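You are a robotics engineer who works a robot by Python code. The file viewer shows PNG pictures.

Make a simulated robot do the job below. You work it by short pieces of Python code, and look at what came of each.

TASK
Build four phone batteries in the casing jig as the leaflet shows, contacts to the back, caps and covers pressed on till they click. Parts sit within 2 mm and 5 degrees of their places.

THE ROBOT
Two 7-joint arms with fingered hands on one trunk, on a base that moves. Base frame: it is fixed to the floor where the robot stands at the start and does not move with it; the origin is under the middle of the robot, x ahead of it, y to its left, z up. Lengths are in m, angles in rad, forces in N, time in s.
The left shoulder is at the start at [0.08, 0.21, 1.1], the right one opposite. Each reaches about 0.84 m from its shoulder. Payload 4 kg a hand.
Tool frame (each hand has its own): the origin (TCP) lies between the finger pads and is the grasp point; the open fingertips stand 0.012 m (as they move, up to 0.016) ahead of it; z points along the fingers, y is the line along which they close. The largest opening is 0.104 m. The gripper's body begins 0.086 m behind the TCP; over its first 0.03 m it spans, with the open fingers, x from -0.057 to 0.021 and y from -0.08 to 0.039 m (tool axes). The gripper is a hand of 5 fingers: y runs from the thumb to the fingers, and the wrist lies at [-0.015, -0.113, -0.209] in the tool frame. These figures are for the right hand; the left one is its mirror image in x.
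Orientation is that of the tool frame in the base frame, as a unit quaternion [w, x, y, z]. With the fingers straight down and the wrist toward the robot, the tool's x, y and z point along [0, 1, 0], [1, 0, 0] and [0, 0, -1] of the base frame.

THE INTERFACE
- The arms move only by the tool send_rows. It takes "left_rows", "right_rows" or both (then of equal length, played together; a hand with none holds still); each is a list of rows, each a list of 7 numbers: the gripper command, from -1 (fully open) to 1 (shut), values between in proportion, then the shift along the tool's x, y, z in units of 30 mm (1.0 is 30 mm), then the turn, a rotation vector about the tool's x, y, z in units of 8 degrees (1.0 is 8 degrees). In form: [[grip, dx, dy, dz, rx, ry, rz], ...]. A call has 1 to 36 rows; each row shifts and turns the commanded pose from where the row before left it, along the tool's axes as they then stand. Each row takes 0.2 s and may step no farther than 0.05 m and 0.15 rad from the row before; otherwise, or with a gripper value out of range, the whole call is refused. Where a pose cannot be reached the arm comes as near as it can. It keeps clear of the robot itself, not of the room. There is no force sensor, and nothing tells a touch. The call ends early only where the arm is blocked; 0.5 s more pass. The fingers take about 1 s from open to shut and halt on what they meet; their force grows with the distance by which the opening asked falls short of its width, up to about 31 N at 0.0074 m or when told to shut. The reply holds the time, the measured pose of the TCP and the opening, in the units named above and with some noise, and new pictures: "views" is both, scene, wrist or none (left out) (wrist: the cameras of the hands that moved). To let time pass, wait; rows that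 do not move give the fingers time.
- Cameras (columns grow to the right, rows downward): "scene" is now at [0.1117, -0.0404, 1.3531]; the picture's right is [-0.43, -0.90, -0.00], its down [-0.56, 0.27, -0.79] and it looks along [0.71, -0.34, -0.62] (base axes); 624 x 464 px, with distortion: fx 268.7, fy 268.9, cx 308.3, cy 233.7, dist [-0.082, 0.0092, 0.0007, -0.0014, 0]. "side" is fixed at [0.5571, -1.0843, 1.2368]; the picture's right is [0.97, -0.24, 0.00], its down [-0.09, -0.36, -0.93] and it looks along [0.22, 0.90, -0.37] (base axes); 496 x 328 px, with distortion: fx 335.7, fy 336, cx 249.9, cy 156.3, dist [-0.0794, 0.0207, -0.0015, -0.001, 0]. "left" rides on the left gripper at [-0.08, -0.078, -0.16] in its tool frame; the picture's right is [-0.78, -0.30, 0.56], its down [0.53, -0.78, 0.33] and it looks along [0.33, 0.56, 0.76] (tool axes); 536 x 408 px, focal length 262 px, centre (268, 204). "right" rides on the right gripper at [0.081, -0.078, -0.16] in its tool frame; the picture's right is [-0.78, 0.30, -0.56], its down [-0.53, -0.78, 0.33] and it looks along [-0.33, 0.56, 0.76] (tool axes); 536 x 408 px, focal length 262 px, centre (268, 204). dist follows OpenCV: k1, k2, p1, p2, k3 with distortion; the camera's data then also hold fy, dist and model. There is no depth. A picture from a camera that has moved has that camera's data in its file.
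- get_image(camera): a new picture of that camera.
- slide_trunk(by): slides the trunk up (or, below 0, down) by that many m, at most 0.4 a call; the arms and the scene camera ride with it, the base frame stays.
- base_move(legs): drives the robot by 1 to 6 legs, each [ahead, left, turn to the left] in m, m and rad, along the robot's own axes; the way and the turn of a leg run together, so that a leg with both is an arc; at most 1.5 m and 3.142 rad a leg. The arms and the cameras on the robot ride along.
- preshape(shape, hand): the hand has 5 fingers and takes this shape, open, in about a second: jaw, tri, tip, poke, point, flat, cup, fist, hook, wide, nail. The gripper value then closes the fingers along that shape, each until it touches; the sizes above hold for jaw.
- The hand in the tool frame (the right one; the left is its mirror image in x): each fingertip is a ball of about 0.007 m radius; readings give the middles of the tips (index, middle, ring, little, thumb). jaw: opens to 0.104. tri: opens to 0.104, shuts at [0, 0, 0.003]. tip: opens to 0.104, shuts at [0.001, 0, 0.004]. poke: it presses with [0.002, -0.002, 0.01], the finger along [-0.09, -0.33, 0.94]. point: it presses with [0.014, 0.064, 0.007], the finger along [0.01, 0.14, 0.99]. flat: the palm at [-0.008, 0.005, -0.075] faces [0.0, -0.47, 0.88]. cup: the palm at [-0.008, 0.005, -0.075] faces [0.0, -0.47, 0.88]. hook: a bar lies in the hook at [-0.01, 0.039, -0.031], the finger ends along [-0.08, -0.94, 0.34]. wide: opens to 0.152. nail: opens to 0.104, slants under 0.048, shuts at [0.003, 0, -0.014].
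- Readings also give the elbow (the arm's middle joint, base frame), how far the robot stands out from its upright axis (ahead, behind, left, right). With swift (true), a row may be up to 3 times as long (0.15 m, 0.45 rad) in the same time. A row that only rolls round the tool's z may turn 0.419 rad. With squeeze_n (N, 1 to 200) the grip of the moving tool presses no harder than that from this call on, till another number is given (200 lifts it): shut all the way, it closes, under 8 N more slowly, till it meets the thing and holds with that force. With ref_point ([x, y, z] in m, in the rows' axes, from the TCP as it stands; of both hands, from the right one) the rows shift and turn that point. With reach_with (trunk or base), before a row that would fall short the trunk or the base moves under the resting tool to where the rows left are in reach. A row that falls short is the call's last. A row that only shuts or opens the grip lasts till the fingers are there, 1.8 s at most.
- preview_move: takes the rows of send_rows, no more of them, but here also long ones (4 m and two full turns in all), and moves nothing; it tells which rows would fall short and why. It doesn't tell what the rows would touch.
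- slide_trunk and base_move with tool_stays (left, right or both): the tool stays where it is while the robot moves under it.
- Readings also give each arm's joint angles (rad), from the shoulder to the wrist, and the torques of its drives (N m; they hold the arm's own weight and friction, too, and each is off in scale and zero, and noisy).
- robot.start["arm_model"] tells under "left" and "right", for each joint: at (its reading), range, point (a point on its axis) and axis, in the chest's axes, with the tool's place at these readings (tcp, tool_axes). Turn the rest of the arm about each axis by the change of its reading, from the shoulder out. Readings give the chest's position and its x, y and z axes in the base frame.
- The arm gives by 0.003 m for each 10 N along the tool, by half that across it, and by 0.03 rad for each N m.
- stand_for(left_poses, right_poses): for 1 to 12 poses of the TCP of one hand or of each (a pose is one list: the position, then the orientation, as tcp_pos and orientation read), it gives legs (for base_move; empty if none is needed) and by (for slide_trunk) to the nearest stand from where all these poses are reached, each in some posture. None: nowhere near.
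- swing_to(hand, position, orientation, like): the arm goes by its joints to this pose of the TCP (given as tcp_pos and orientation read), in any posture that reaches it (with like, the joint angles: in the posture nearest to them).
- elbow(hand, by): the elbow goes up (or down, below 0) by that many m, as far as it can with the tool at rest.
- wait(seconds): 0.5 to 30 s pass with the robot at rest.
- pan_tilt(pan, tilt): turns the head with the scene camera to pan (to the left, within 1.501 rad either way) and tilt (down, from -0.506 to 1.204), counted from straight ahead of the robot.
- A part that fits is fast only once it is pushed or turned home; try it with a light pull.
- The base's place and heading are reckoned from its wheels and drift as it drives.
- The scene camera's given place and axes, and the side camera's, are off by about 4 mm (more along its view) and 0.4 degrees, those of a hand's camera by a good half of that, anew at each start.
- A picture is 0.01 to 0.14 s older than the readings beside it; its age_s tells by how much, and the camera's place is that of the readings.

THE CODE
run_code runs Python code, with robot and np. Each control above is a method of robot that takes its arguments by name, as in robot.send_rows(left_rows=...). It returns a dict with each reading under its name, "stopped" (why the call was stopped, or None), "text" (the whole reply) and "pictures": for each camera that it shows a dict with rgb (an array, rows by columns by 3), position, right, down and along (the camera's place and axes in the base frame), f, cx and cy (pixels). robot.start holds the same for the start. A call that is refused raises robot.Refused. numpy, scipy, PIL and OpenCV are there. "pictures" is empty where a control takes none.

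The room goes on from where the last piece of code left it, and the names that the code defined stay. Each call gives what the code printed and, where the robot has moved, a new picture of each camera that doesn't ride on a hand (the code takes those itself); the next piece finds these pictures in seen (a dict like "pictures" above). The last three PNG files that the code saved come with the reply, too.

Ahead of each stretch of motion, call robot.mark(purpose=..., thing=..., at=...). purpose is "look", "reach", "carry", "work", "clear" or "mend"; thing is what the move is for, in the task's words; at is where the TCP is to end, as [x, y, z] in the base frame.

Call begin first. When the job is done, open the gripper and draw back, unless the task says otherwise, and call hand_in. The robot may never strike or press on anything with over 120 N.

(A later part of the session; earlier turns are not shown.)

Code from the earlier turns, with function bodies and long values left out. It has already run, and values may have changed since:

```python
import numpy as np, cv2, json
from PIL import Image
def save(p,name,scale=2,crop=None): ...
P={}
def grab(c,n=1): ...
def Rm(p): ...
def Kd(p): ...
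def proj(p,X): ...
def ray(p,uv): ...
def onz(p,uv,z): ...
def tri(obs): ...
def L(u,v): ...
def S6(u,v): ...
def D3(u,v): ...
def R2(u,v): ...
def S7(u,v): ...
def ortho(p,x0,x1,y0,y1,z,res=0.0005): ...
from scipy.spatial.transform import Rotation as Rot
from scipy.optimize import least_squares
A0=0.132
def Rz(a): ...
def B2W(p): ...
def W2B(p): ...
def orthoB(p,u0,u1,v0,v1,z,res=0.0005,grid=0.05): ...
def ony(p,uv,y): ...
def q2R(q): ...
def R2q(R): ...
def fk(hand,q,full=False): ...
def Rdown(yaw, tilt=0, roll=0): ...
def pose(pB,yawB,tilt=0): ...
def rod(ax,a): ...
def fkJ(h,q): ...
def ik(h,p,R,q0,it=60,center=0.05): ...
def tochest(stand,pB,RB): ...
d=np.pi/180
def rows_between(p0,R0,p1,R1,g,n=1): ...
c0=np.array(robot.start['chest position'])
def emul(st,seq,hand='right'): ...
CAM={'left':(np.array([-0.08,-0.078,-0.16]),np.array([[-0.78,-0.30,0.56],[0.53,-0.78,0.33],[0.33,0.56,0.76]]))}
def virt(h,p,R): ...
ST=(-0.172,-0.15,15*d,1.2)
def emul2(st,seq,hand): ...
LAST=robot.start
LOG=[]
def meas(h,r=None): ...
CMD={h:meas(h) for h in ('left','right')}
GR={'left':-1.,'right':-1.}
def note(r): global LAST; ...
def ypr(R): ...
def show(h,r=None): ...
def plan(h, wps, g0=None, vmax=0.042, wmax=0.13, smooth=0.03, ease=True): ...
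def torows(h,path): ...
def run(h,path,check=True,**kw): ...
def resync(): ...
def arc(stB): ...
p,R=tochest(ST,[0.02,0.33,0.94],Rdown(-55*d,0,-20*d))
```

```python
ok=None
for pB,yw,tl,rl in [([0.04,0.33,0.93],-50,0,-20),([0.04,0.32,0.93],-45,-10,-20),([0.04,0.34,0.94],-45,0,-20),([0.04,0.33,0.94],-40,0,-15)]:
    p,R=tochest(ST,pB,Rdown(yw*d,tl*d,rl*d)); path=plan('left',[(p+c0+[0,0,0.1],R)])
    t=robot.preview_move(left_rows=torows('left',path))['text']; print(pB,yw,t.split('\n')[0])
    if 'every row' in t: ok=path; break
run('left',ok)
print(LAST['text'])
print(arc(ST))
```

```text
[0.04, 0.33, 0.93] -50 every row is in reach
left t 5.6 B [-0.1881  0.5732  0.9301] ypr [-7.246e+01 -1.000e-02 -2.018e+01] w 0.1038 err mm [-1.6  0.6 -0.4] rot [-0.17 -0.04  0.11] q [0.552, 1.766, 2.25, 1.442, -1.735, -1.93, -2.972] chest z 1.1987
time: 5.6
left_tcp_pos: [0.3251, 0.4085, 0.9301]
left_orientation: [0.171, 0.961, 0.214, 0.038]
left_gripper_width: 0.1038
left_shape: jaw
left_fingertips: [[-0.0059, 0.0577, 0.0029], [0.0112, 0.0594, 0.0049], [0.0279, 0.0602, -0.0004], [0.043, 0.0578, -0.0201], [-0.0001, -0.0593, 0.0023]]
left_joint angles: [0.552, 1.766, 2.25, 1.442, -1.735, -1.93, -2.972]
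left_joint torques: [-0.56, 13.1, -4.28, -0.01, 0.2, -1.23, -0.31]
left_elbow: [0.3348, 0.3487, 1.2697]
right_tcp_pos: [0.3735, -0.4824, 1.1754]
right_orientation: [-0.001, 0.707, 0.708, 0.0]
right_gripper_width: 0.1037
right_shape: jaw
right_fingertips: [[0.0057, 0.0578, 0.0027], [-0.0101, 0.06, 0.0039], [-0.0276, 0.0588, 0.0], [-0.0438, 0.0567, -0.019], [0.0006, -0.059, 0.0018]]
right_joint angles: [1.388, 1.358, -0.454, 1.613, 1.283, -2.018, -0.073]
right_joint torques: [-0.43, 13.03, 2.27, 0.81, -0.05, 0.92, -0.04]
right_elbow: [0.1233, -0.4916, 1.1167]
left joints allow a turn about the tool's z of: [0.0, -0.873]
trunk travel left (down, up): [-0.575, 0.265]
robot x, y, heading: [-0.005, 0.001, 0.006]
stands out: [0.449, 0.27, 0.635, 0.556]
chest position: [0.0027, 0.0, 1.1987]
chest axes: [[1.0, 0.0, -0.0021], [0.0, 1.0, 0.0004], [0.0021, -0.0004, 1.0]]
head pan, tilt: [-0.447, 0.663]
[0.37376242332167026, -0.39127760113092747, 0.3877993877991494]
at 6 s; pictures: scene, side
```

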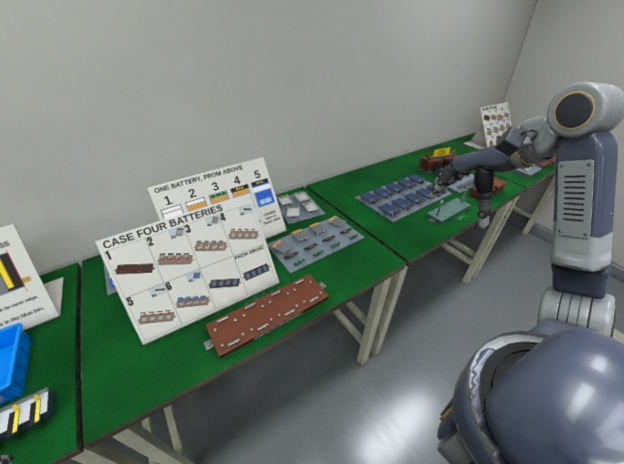

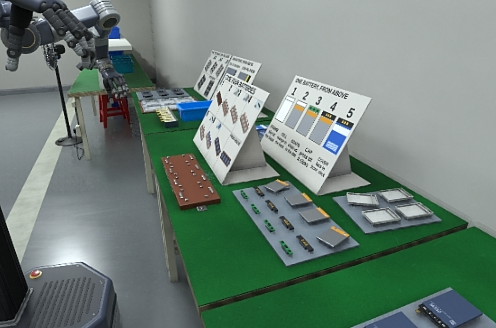

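```python
S0=grab('scene',4); save(S0,'a.png',6,(85,150,300,360))
def base_to(stB):
    x0,y0,t0=LAST['robot x, y, heading']
    r=note(robot.base_move(legs=[arc(stB)]))
    x1,y1,t1=r['robot x, y, heading']
    for h in CMD:
        p,R=CMD[h]; M=Rz(t1-t0); CMD[h]=(M@(p-[x0,y0,0])+[x1,y1,0],M@R); show(h)
    print('base B',W2B([x1,y1,0]).round(3),(t1-A0)/d); return r
r=base_to(ST); print(r['text'])
save(grab('right',3),'b.png',2); save(grab('left',3),'c.png',2)
```

```text
left t 8.9 B [0.0371 0.3272 0.9314] ypr [-5.012e+01 -3.000e-02 -2.012e+01] w 0.1038 err mm [-10.1   0.9   0.9] rot [-0.12 -0.05  0.39] q [0.548, 1.77, 2.246, 1.449, -1.737, -1.93, -2.974] chest z 1.1975
right t 8.9 B [ 0.3084 -0.5222  1.1774] ypr [14.61  0.03  0.16] w 0.1037 err mm [-7.2  2.4  1.6] rot [-0.07  0.06  0.04] q [1.389, 1.358, -0.454, 1.613, 1.283, -2.019, -0.073] chest z 1.1975
base B [-0.172 -0.151  0.   ] 14.839606893888321
time: 8.9
left_tcp_pos: [0.5807, 0.1942, 0.9314]
left_orientation: [0.16, 0.901, 0.396, 0.07]
left_gripper_width: 0.1038
left_shape: jaw
left_fingertips: [[-0.0059, 0.0577, 0.0029], [0.0112, 0.0594, 0.0049], [0.0279, 0.0602, -0.0004], [0.043, 0.0578, -0.0201], [-0.0001, -0.0593, 0.0023]]
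left_joint angles: [0.548, 1.77, 2.246, 1.449, -1.737, -1.93, -2.974]
left_joint torques: [-1.76, 13.3, -3.76, -0.19, 0.32, -1.07, -0.23]
left_elbow: [0.6179, 0.1429, 1.2695]
right_tcp_pos: [0.9615, -0.6121, 1.1774]
right_orientation: [-0.001, 0.558, 0.83, -0.001]
right_gripper_width: 0.1037
right_shape: jaw
right_fingertips: [[0.0057, 0.0578, 0.0027], [-0.0101, 0.06, 0.0039], [-0.0276, 0.0588, 0.0], [-0.0438, 0.0567, -0.019], [0.0006, -0.059, 0.0018]]
right_joint angles: [1.389, 1.358, -0.454, 1.613, 1.283, -2.019, -0.073]
right_joint torques: [-0.84, 12.41, 1.96, 0.48, -0.16, 1.06, -0.06]
right_elbow: [0.7361, -0.7194, 1.1163]
trunk travel left (down, up): [-0.573, 0.267]
robot x, y, heading: [0.4362, -0.3073, 0.391]
stands out: [0.448, 0.27, 0.635, 0.556]
chest position: [0.4362, -0.3058, 1.1975]
chest axes: [[0.9255, 0.3789, -0.0012], [-0.3789, 0.9255, -0.0004], [0.0009, 0.0008, 1.0]]
head pan, tilt: [-0.447, 0.663]
at 9 s; pictures: scene, side, a.png, b.png, c.png
```

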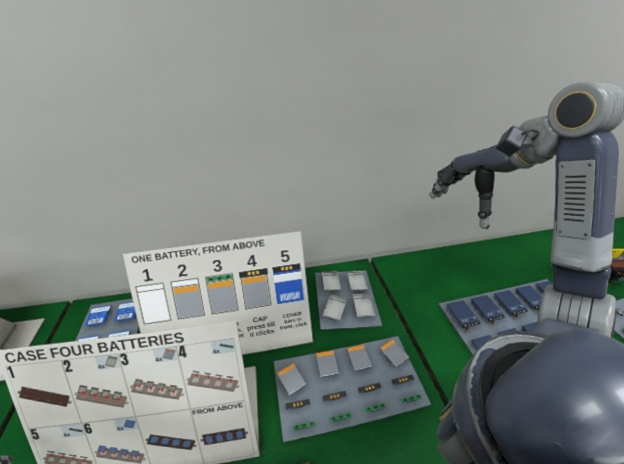

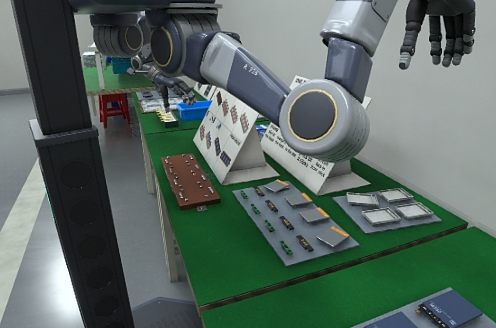

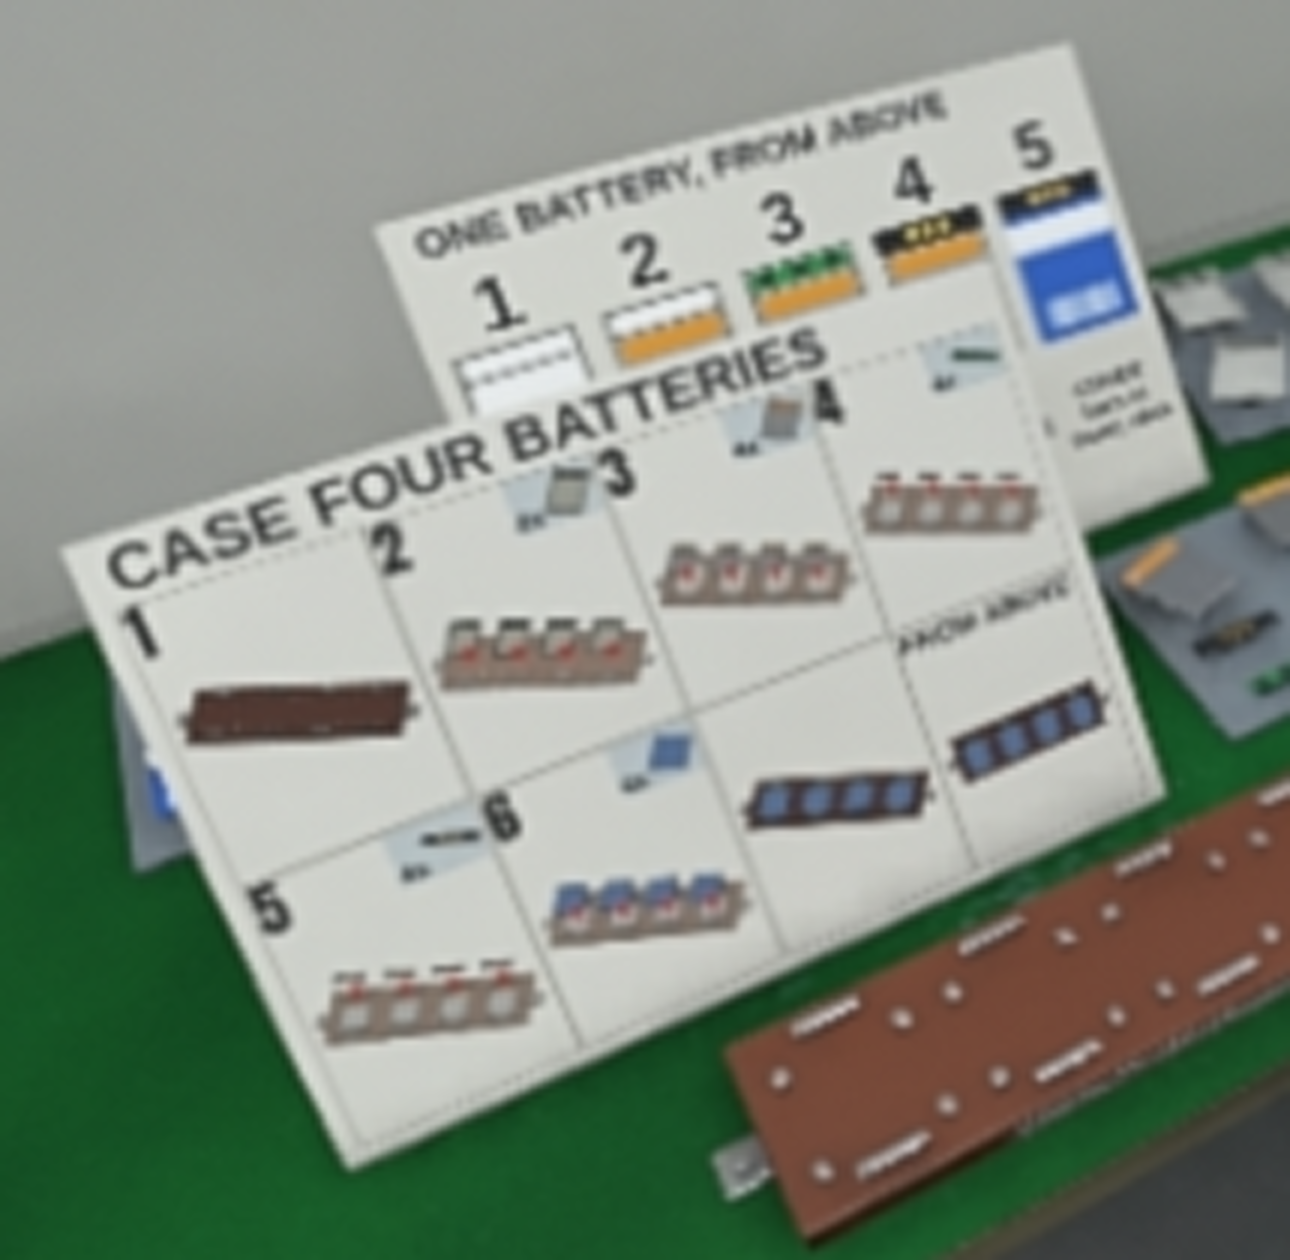

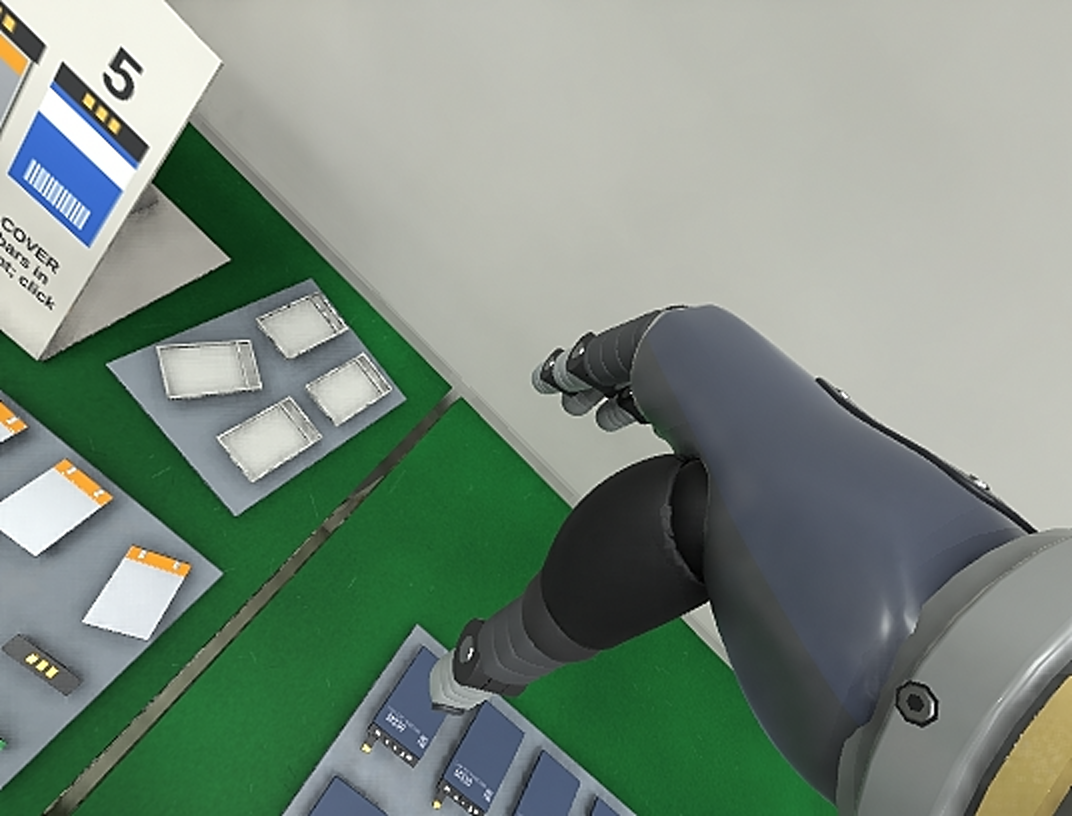

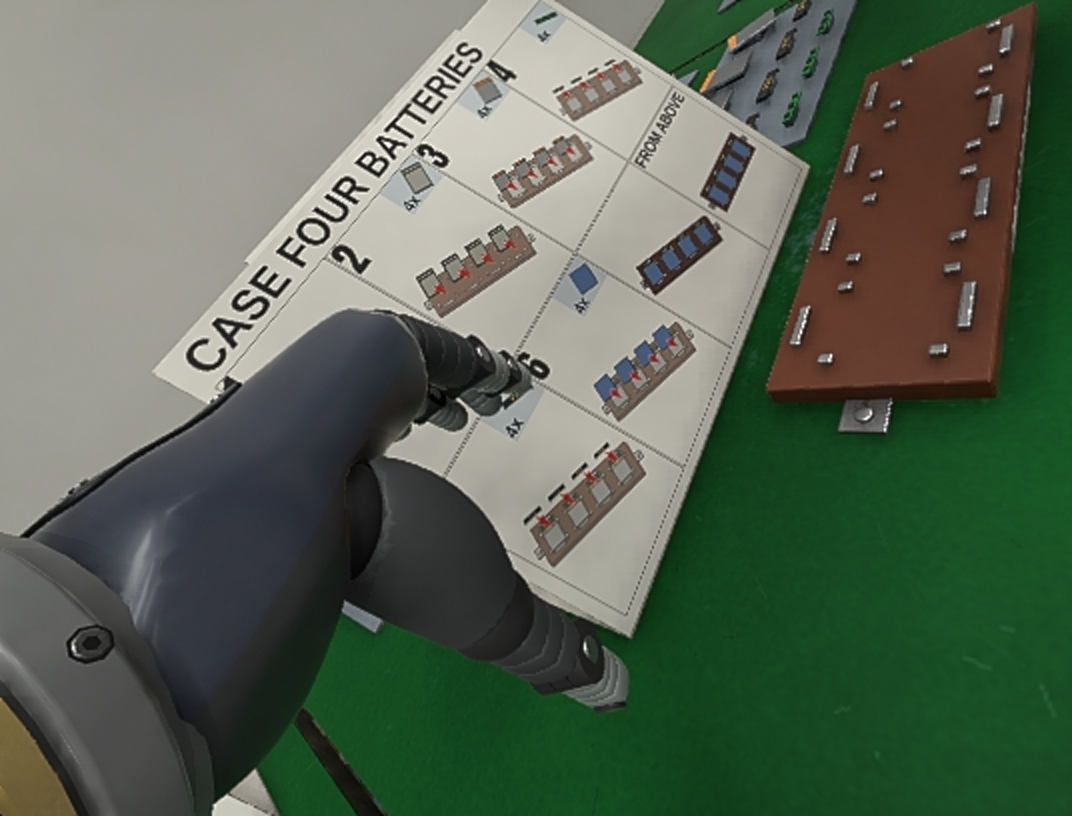

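```python
resync()
V1={c:grab(c,6) for c in ('right','left','scene')}
save(V1['right'],'a.png',8,(40,130,215,270))
Image.fromarray(np.hstack([orthoB(V1['right'],0.18,0.58,-0.5,-0.22,0.80,0.0005),orthoB(V1['scene'],0.18,0.58,-0.5,-0.22,0.80,0.0005)])).save('b.png')
Image.fromarray(np.vstack([orthoB(V1['left'],-0.1,0.1,-0.25,0.25,0.80,0.0004),orthoB(V1['scene'],0.3,0.6,0.1,0.6,0.80,0.0004)])).save('c.png')
```

```text
at 9 s; pictures: a.png, b.png, c.png
```

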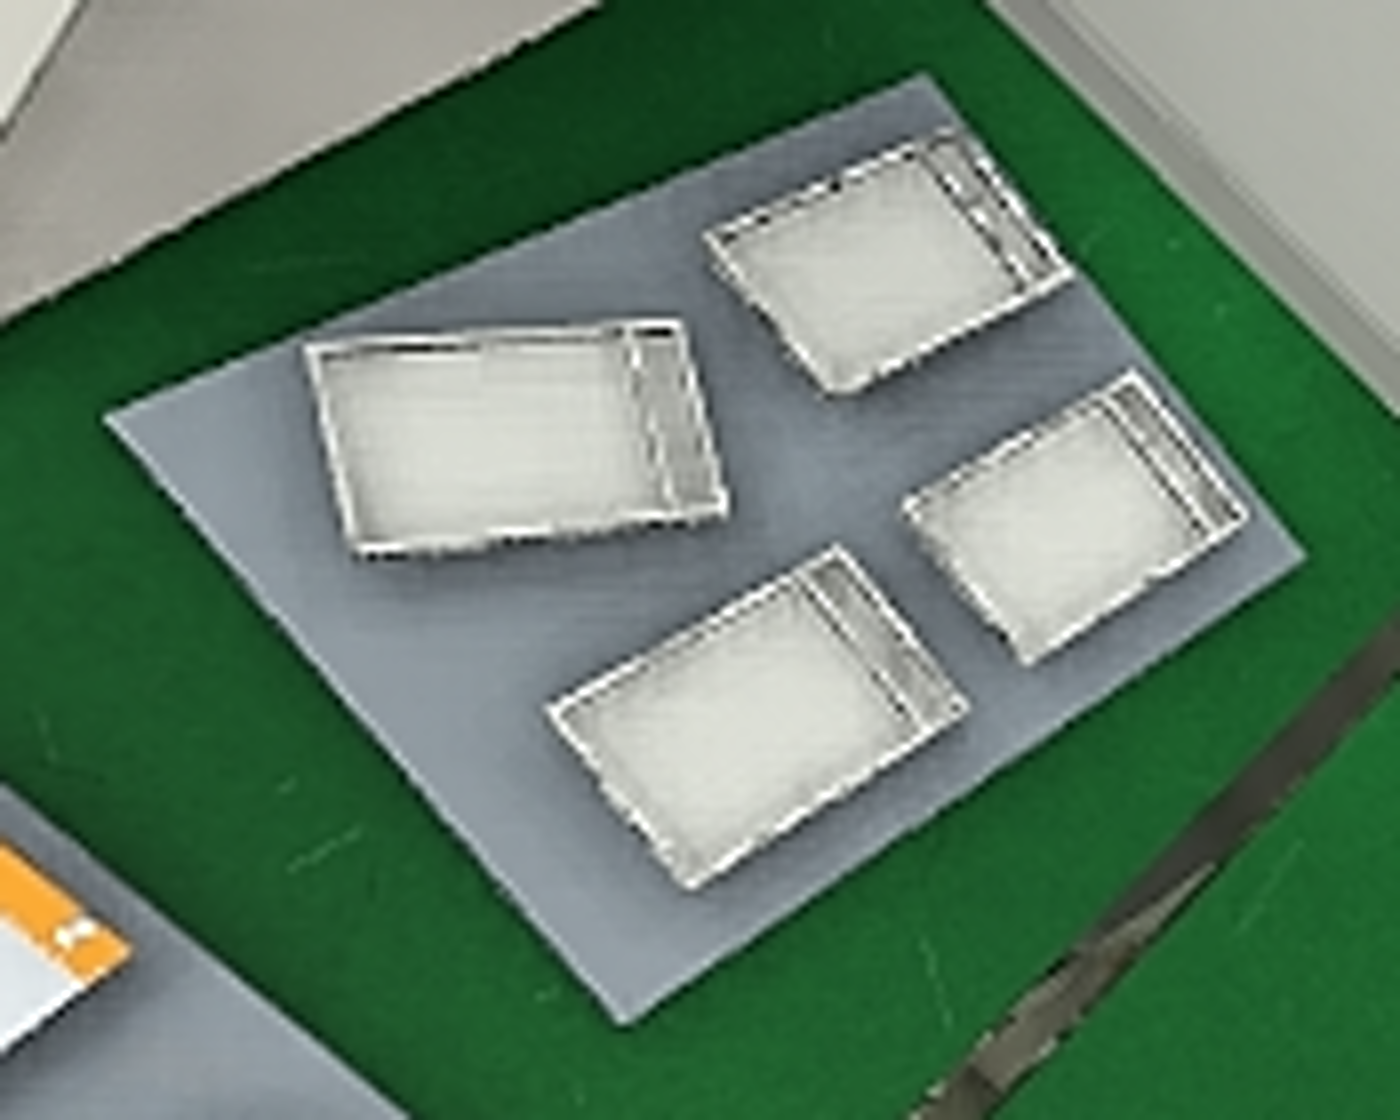

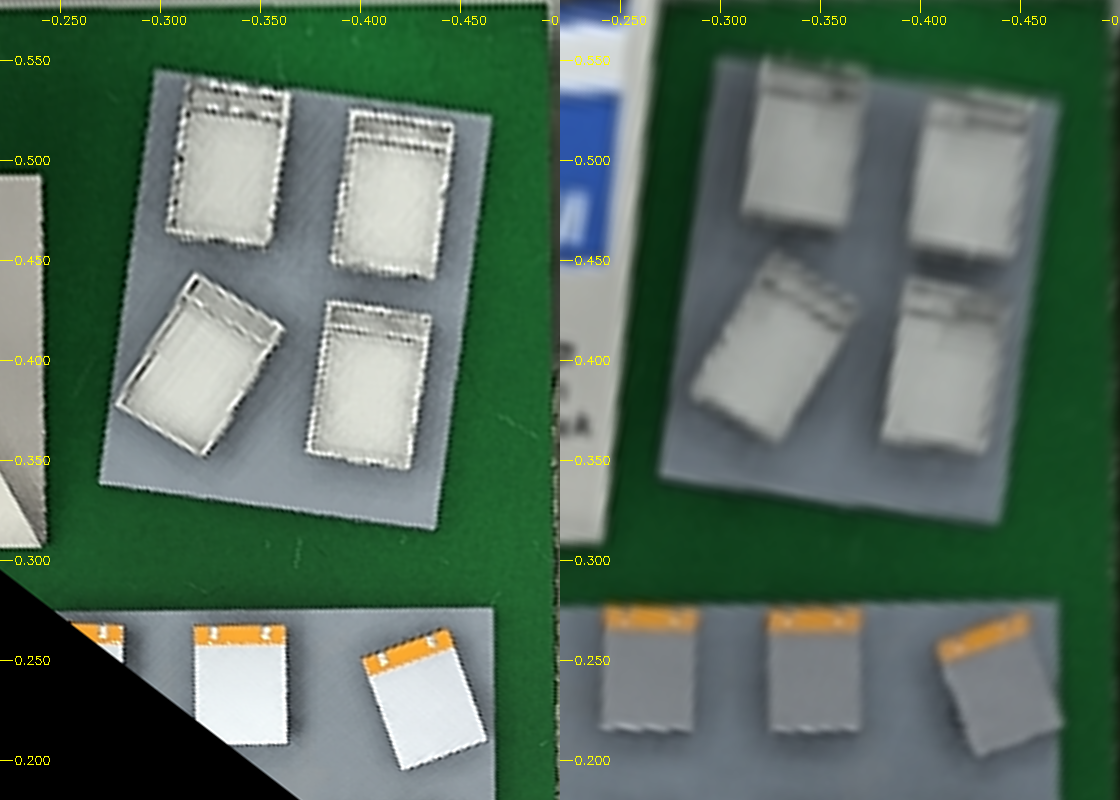

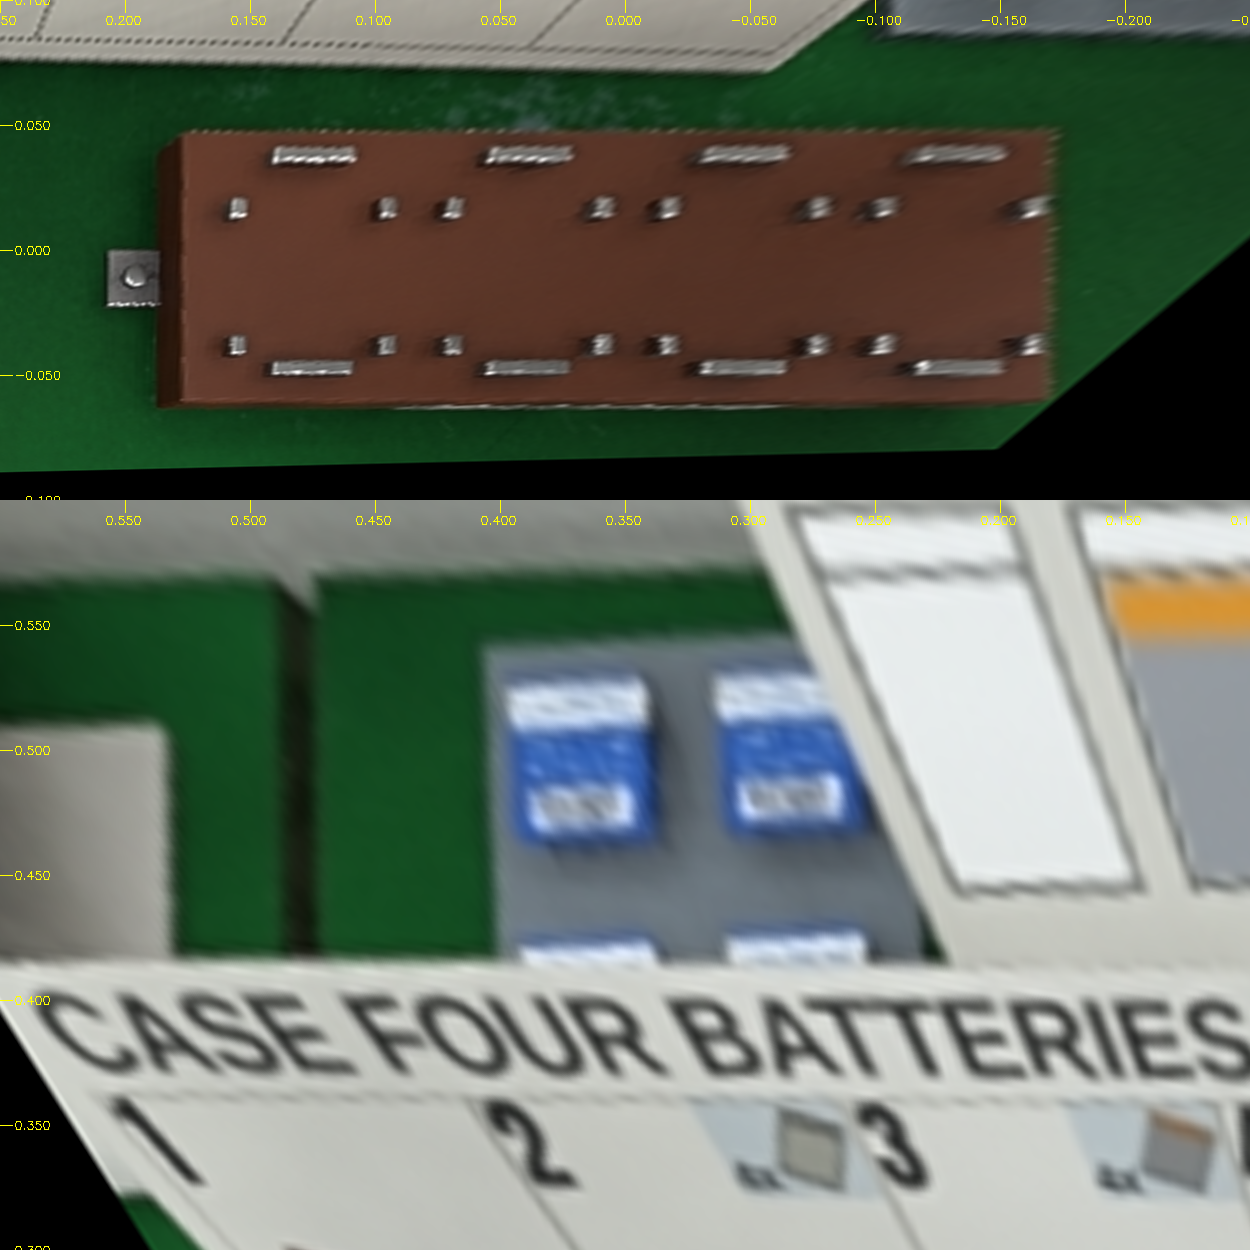

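```python
def WP(pB,yaw=90,g=None,tilt=0,roll=0): return (B2W(pB),Rdown(A0+yaw*d,tilt*d,roll*d),g)
robot.mark(purpose='reach',thing='frame 1',at=B2W([0.495,-0.334,0.81]).tolist())
run('right',plan('right',[WP([0.46,-0.36,0.90],84)]))
r=note(robot.preshape(shape='tri',hand='right')); print(r['right_fingertips'],r['right_gripper_width']); show('right')
V2=grab('right',6); save(V2,'a.png',2.5); save(V2,'b.png',7,(110,160,340,350))
```

```text
right t 12.0 B [ 0.4602 -0.3598  0.8988] ypr [84.04 -0.11  0.  ] w 0.1037 err mm [ 0.2  0.2 -1.2] rot [-0.01 -0.11  0.04] q [0.878, 1.126, -0.932, 0.859, 1.457, -1.581, -1.381] chest z 1.1985
[[0.0081, 0.0579, 0.003], [-0.0091, 0.0588, 0.0043], [-0.0261, -0.007, -0.052], [-0.037, -0.0085, -0.0573], [0.0006, -0.059, 0.0018]] 0.102
right t 12.9 B [ 0.4602 -0.3599  0.8988] ypr [84.04 -0.11  0.  ] w 0.102 err mm [ 0.2  0.1 -1.2] rot [-0.01 -0.11  0.04] q [0.878, 1.126, -0.932, 0.859, 1.457, -1.581, -1.381] chest z 1.1985
at 13 s; pictures: scene, side, a.png, b.png
```

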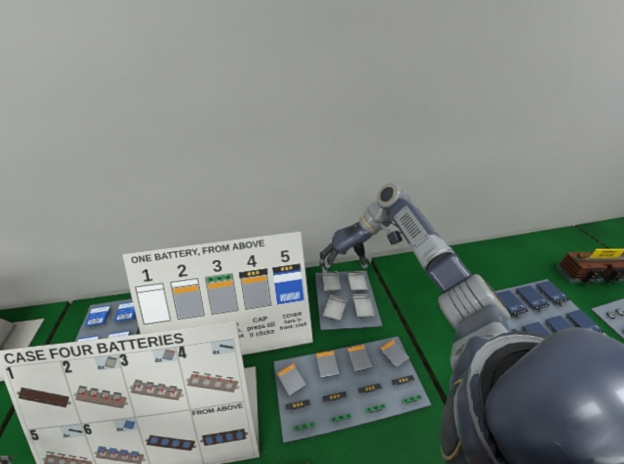

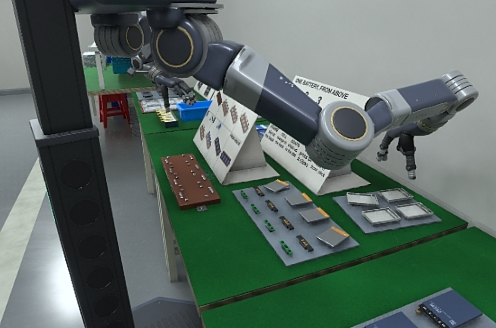

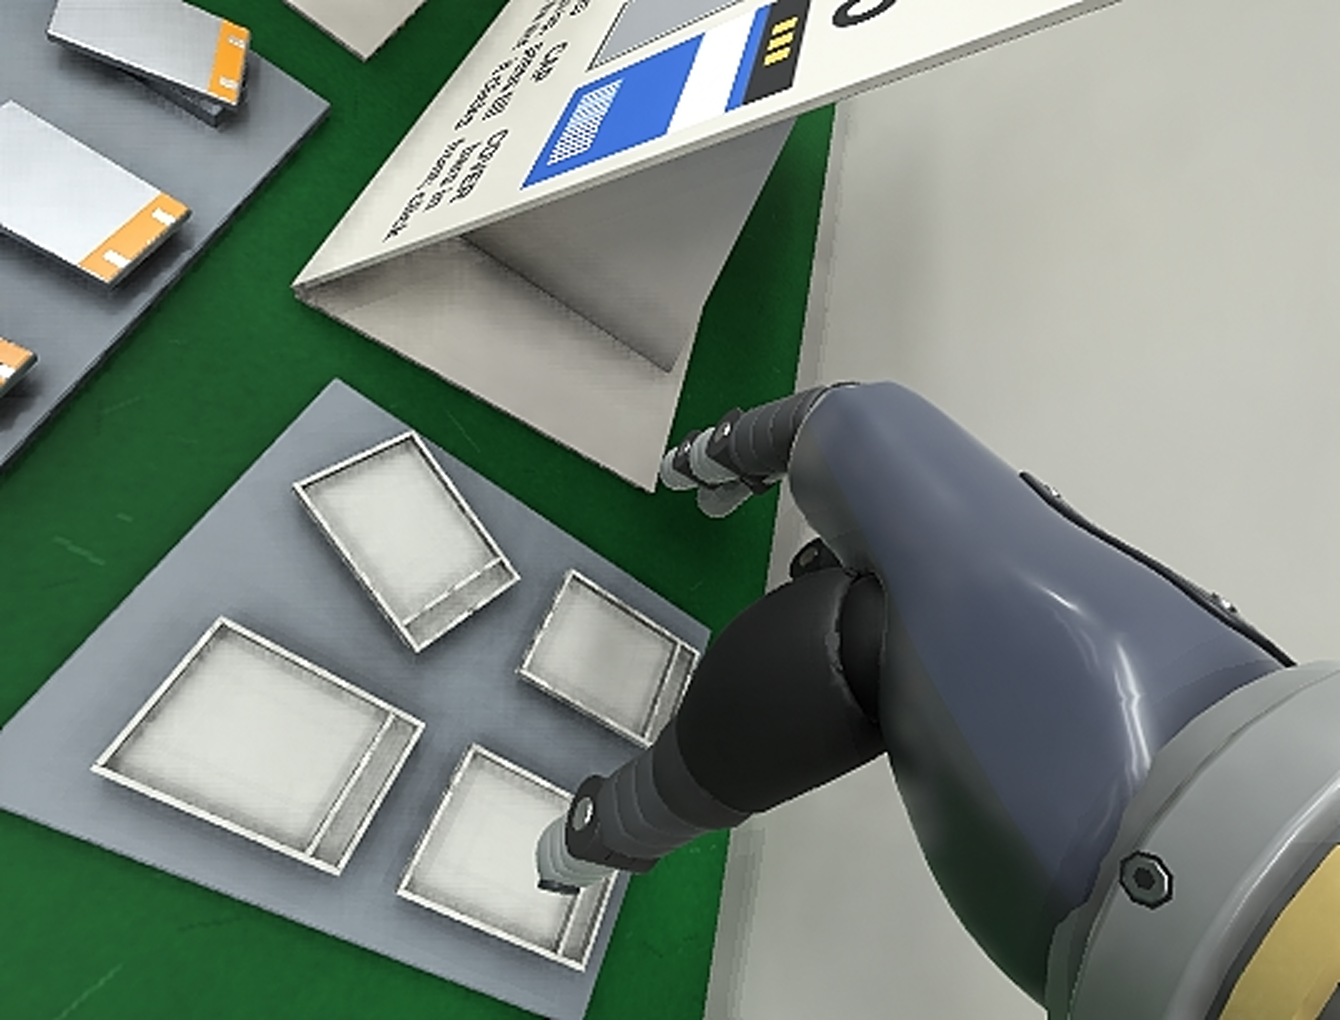

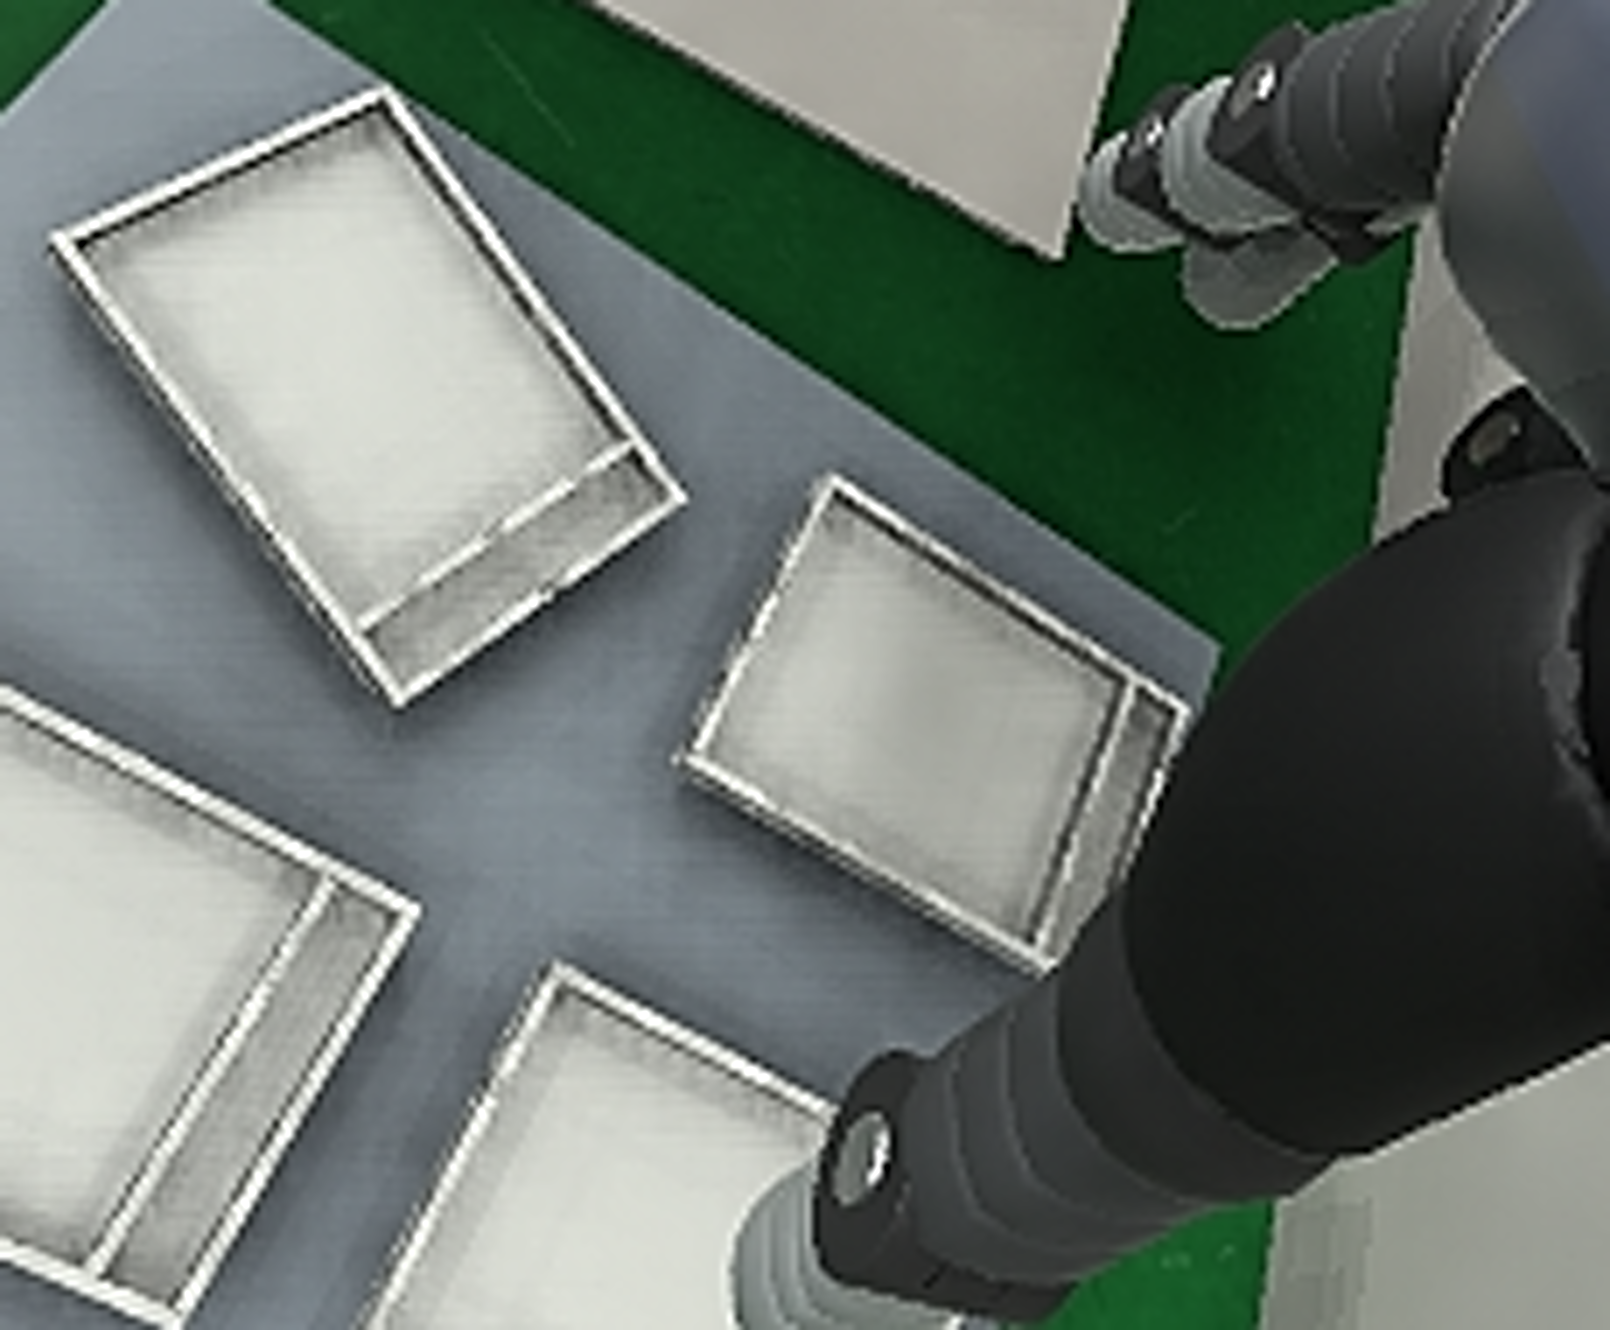

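```python
from scipy import ndimage as ndi
np.set_printoptions(suppress=True,linewidth=200)
CAL={'right':np.zeros(6),'left':np.zeros(6)}
def cal(p,h='right',c=None):
    # camera corrected by mount error c: (shift in tool axes, rotation in camera axes)
    c=CAL[h] if c is None else c
    M=Rm(p); Rt=M.T@CAM[h][1]   # tool axes in base
    U,_,Vt=np.linalg.svd(M); M=U@Vt
    M2=cv2.Rodrigues(np.array(c[3:6],float))[0].T@M
    q=dict(p); q['position']=p['position']+Rt@c[:3]; q['right'],q['down'],q['along']=M2; return q
def chan(p,w):
    key='_ch%s'%(tuple(w),)
    if key not in p: p[key]=ndi.spline_filter((p['rgb'].astype(np.float64)@np.array(w,float)),3)
    return p[key]
GRAY=(1/3,1/3,1/3)
def xf(pose,pts):
    # pose in bench frame: u,v,z,yaw[,rx,ry]
    R=Rz(pose[3])
    if len(pose)>4: R=cv2.Rodrigues(np.array([pose[4],pose[5],0.]))[0]@R
    return B2W(np.array(pts)@R.T+pose[:3])
def detect(p,A,B,kind,w,rng,thr,mask=None):
    # A,B world end points; kind 'r' bright ridge,'d' dark line,'+' rising toward the left normal,'-' falling, 'e' either
    a,b=proj(p,[A,B]); L=np.linalg.norm(b-a)
    if L<1.5: return None
    t=(b-a)/L; n=np.array([t[1],-t[0]])  # left of the direction, seen from above
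    s=np.linspace(0,1,max(3,int(L*1.5))); o=np.arange(-rng-1.5,rng+1.51,0.125)
    pts=a+s[:,None,None]*(b-a)+o[None,:,None]*n
    H,W=p['rgb'].shape[:2]
    if pts[...,0].min()<1 or pts[...,1].min()<1 or pts[...,0].max()>W-2 or pts[...,1].max()>H-2: return None
    if mask is not None:
        c=np.round(a+s[:,None]*(b-a)).astype(int)
        if mask[c[:,1],c[:,0]].any(): return None
    pr=ndi.map_coordinates(chan(p,w),[pts[...,1],pts[...,0]],order=3,prefilter=False).mean(0)
    if kind in 'rd':
        g=-ndi.gaussian_filter1d(pr,5,order=2)*64; g=g if kind=='r' else -g
    else:
        g=ndi.gaussian_filter1d(pr,4,order=1)*8; g=g if kind=='+' else (-g if kind=='-' else np.abs(g))
    k=12; gi=g[k:-k]; loc=[i for i in range(1,len(gi)-1) if gi[i]>=gi[i-1] and gi[i]>gi[i+1] and gi[i]>thr]
    if not loc: return None
    i=max(loc,key=lambda i:gi[i]*np.exp(-0.5*(o[i+k]/(rng*0.8))**2)); den=gi[i-1]-2*gi[i]+gi[i+1]
    off=o[i+k]+(0.125*0.5*(gi[i-1]-gi[i+1])/den if den<0 else 0)
    return (a+b)/2+off*n,n,gi[i]
def split(segs,step=0.008):
    out=[]
    for s in segs:
        A,B=np.array(s[0],float),np.array(s[1],float); n=s[5] if len(s)>5 else max(1,int(round(np.linalg.norm(B-A)/step)))
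        for i in range(n): out.append((A+(B-A)*i/n,A+(B-A)*(i+1)/n)+tuple(s[2:5]))
    return out
def linefit(fun,x0,rngs=(5,3,2,1.5),prior=None,verbose=False):
    # fun(x) -> list of (picture,Aworld,Bworld,kind,w,thr,mask)
    x=np.array(x0,float); x0=x.copy()
    for rng in rngs:
        F=fun(x); ob=[(i,detect(f[0],f[1],f[2],f[3],f[4],rng,f[5],f[6])) for i,f in enumerate(F)]; ob=[o for o in ob if o[1] is not None]
        if len(ob)<3: return x,dict(n=0,rms=9,ob=[],F=F,sd=x*0+9,N=len(F))
        idx=[o[0] for o in ob]; Q=np.array([o[1][0] for o in ob]); N=np.array([o[1][1] for o in ob])
        def res(x):
            F=fun(x); r=np.zeros(len(idx)); groups={}
            for j,i in enumerate(idx): groups.setdefault(id(F[i][0]),[]).append(j)
            for js in groups.values():
                p=F[idx[js[0]]][0]; a=proj(p,[F[idx[j]][1] for j in js]); b=proj(p,[F[idx[j]][2] for j in js])
                r[js]=(((a+b)/2-Q[js])*N[js]).sum(1)
            return r if prior is None else np.r_[r,0.15*(x-x0)/prior]
        s=least_squares(res,x,loss='soft_l1' if rng>2 else 'cauchy',f_scale=0.3,x_scale='jac',diff_step=None); x=s.x
    r=res(x)[:len(idx)]; rms=1.48*np.median(np.abs(r))
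    try: sd=np.sqrt(np.diag(np.linalg.inv(s.jac.T@s.jac)))*max(rms,0.1)
    except: sd=x*0+9
    return x,dict(n=len(idx),N=len(F),rms=round(rms,3),ob=ob,F=fun(x),r=r,sd=sd)
def overlay(p,info,name=None,scale=8,margin=14,extra=[]):
    F=[f for f in info['F'] if f[0]['rgb'] is p['rgb']]; allp=np.vstack([proj(f[0],[f[1],f[2]]) for f in F])
    H,W=p['rgb'].shape[:2]
    x0,y0=np.maximum(0,allp.min(0)-margin).astype(int); x1,y1=np.minimum([W,H],allp.max(0)+margin).astype(int)
    im=cv2.resize(p['rgb'][y0:y1,x0:x1],None,fx=scale,fy=scale,interpolation=cv2.INTER_CUBIC)
    T=lambda q:tuple(np.round(((np.array(q)-[x0,y0]+.5)*scale-.5)*16).astype(int).tolist())
    for f in F:
        a,b=proj(f[0],[f[1],f[2]]); cv2.line(im,T(a),T(b),(255,0,0),1,cv2.LINE_AA,4)
    for A,B in extra:
        a,b=proj(F[0][0],[A,B]); cv2.line(im,T(a),T(b),(0,255,255),1,cv2.LINE_AA,4)
    for i,o in info['ob']:
        if info['F'][i][0]['rgb'] is p['rgb']: cv2.circle(im,T(o[0]),32,(0,0,255),-1,cv2.LINE_AA,4)
    if name: Image.fromarray(im).save(name)
    return im
def frame_segs(L=0.0765,W=0.0505,dv=0.028):
    l,w=L/2,W/2; m=0.003
    return split([([-l+m,w,0],[l-m,w,0],'r',GRAY,8,8),([-l+m,-w,0],[l-m,-w,0],'r',GRAY,8,8),([-l,-w+m,0],[-l,w-m,0],'r',GRAY,8,5),([l,-w+m,0],[l,w-m,0],'r',GRAY,8,5),([dv,-w+m,0],[dv,w-m,0],'r',GRAY,8,5)])
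def place(p,pose,segs,mask=None):
    A=xf(pose,[s[0] for s in segs]); B=xf(pose,[s[1] for s in segs])
    return [(p,A[i],B[i],s[2],s[3],s[4],mask) for i,s in enumerate(segs)]
def G(u,v): return np.array([(u+.5)/2.5-.5,(v+.5)/2.5-.5])
def G8(u,v): return np.array([40+(u+.5)/8-.5,130+(v+.5)/8-.5])
for a,b in [((222,619),(548,708)),((94,769),(692,886)),((337,872),(966,708)),((423,723),(838,546)),((294,487),(355,553)),((413,433),(305,345)),((519,577),(682,322)),((417,650),(727,515))]:
    for bb in (b,):
        X,e=tri([(V2,G(*a)),(V1['right'],G8(*bb))]); print(W2B(X).round(4),e)
for a,b in [((294,487),(305,345)),((413,433),(682,322))]: pass
print(W2B(onz(V2,[G(294,487),G(413,433),G(519,577),G(417,650)],0.806)))
print(W2B(onz(V1['right'],[G8(355,553),G8(305,345),G8(682,322),G8(727,515)],0.806)))
```

```text
[ 0.3541 -0.3754  0.8017] [array([ 1.5, -2.1]), array([0.8, 0.8])]
[ 0.3462 -0.4259  0.8036] [array([ 0.8, -2.2]), array([0.8, 0.4])]
[ 0.4184 -0.4365  0.8101] [array([-0. , -1.9]), array([0.7, 0.2])]
[ 0.4274 -0.3865  0.8048] [array([ 0.9, -1.8]), array([0.6, 0.6])]
[ 0.3515 -0.3228  0.7992] [array([ 1.4, -1.2]), array([0.4, 0.8])]
[ 0.379  -0.2764  0.7939] [array([ 1.1, -0.5]), array([0.1, 0.7])]
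[ 0.4438 -0.3184  0.7984] [array([ 0.8, -0.4]), array([0. , 0.5])]
[ 0.4163 -0.3625  0.7981] [array([ 0.6, -0.7]), array([0.2, 0.4])]
[[ 0.35152677 -0.32709252  0.806     ]
 [ 0.3780238  -0.28444362  0.806     ]
 [ 0.44101748 -0.3223535   0.806     ]
 [ 0.41474658 -0.36524434  0.806     ]]
[[ 0.35041676 -0.32303892  0.806     ]
 [ 0.37615743 -0.27955616  0.806     ]
 [ 0.44128952 -0.31970426  0.806     ]
 [ 0.41361393 -0.36323574  0.806     ]]
at 13 s; pictures: none, as the robot has not moved
```

```python
BLUE=(0,0,1.)
def rect_segs(L,W,kind,w,thr,n=(10,10),m=0.004,z=0):
    l,h=L/2,W/2  # counter-clockwise seen from above: the inside is on the left
    return split([([-l+m,-h,z],[l-m,-h,z],kind,w,thr,n[0]),([l,-h+m,z],[l,h-m,z],kind,w,thr,n[1]),([l-m,h,z],[-l+m,h,z],kind,w,thr,n[0]),([-l,h-m,z],[-l,-h+m,z],kind,w,thr,n[1])])
def handmask(p,polys,dil=2):
    m=np.zeros(p['rgb'].shape[:2],np.uint8)
    for q in polys: cv2.fillPoly(m,[np.round(np.array(q)).astype(np.int32)],1)
    return cv2.dilate(m,np.ones((2*dil+1,2*dil+1),np.uint8))>0
OPENP=[[(262,185),(268,172),(290,162),(335,151),(358,151),(410,188),(520,263),(536,262),(536,408),(418,408),(375,360),(353,302),(298,330),(262,348),(228,359),(214,355),(212,335),(232,310),(262,300),(280,258),(316,230),(315,215),(300,212),(280,210)]]
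M_OPEN=handmask(V2,OPENP)
VW={'p0':P['right'],'v1':V1['right'],'v2':V2}
init={'F1':[0.498,-0.336,0.805,-6*d],'F2':[0.483,-0.418,0.805,-7*d],'F3':[0.396,-0.324,0.805,-31*d],'F4':[0.387,-0.406,0.805,-6*d]}
off={'p0':[-0.012,0.012,0,0],'v1':[0,0.003,0,0],'v2':[0,0,0,0]}
ims=[]
FITS={}
for vn in ('v1','v2'):
    p=cal(VW[vn]); row=[]
    for f in init:
        fun=lambda x:place(p,[x[0],x[1],0.805,x[2]],frame_segs(x[3],x[4],x[5]),M_OPEN)
        i0=np.array(init[f])+off[vn]
        x,info=linefit(fun,[i0[0],i0[1],i0[3],0.0755,0.050,0.027],rngs=(4,2.5,1.5,1.5),prior=np.array([1,1,1,.003,.003,.003]))
        print(vn,f,(x*[1000,1000,1/d,1000,1000,1000]).round(2),info['n'],info['rms']); FITS[vn,f]=(x,info)
        row.append(cv2.resize(overlay(p,info,scale=5),(380,340)))
    ims.append(np.hstack(row))
Image.fromarray(np.vstack(ims)).save('a.png')
print(W2B(onz(V1['right'],[G8(103,415),G8(623,1025),G8(1307,557),G8(925,72)],0.787)))
print(W2B(onz(V2,[G(335,379),G(711,632),G(328,103)],0.787)))
print(W2B(onz(V1['right'],[R2(223,574)],0.787)))
```

```text
v1 F1 [ 496.62 -334.91   -8.1    74.46   49.68   37.21] 31 0.061
v1 F2 [ 481.37 -416.46   -7.93   74.15   49.63   26.59] 31 0.077
v1 F3 [ 395.98 -320.46  -31.41   74.55   49.73   26.78] 31 0.068
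v1 F4 [ 386.51 -404.7    -8.56   74.64   49.7    26.67] 31 0.078
v2 F1 [ 496.43 -338.45   -7.82   74.87   49.5    25.7 ] 24 0.037
v2 F2 [ 480.99 -419.86   -7.72   74.26   49.96   26.09] 20 0.055
v2 F3 [ 396.21 -324.21  -31.56   74.22   49.59   26.05] 31 0.048
v2 F4 [ 387.13 -408.16   -8.27   73.85   50.05   25.84] 31 0.044
[[ 0.34183071 -0.26434169  0.787     ]
 [ 0.31812817 -0.43666785  0.787     ]
 [ 0.52964359 -0.46597393  0.787     ]
 [ 0.55367915 -0.29328251  0.787     ]]
[[ 0.34129638 -0.26787978  0.787     ]
 [ 0.55348536 -0.29740122  0.787     ]
 [ 0.27249477 -0.13070778  0.787     ]]
[[ 0.27724442 -0.46686957  0.787     ]]
at 13 s; pictures: a.png
```

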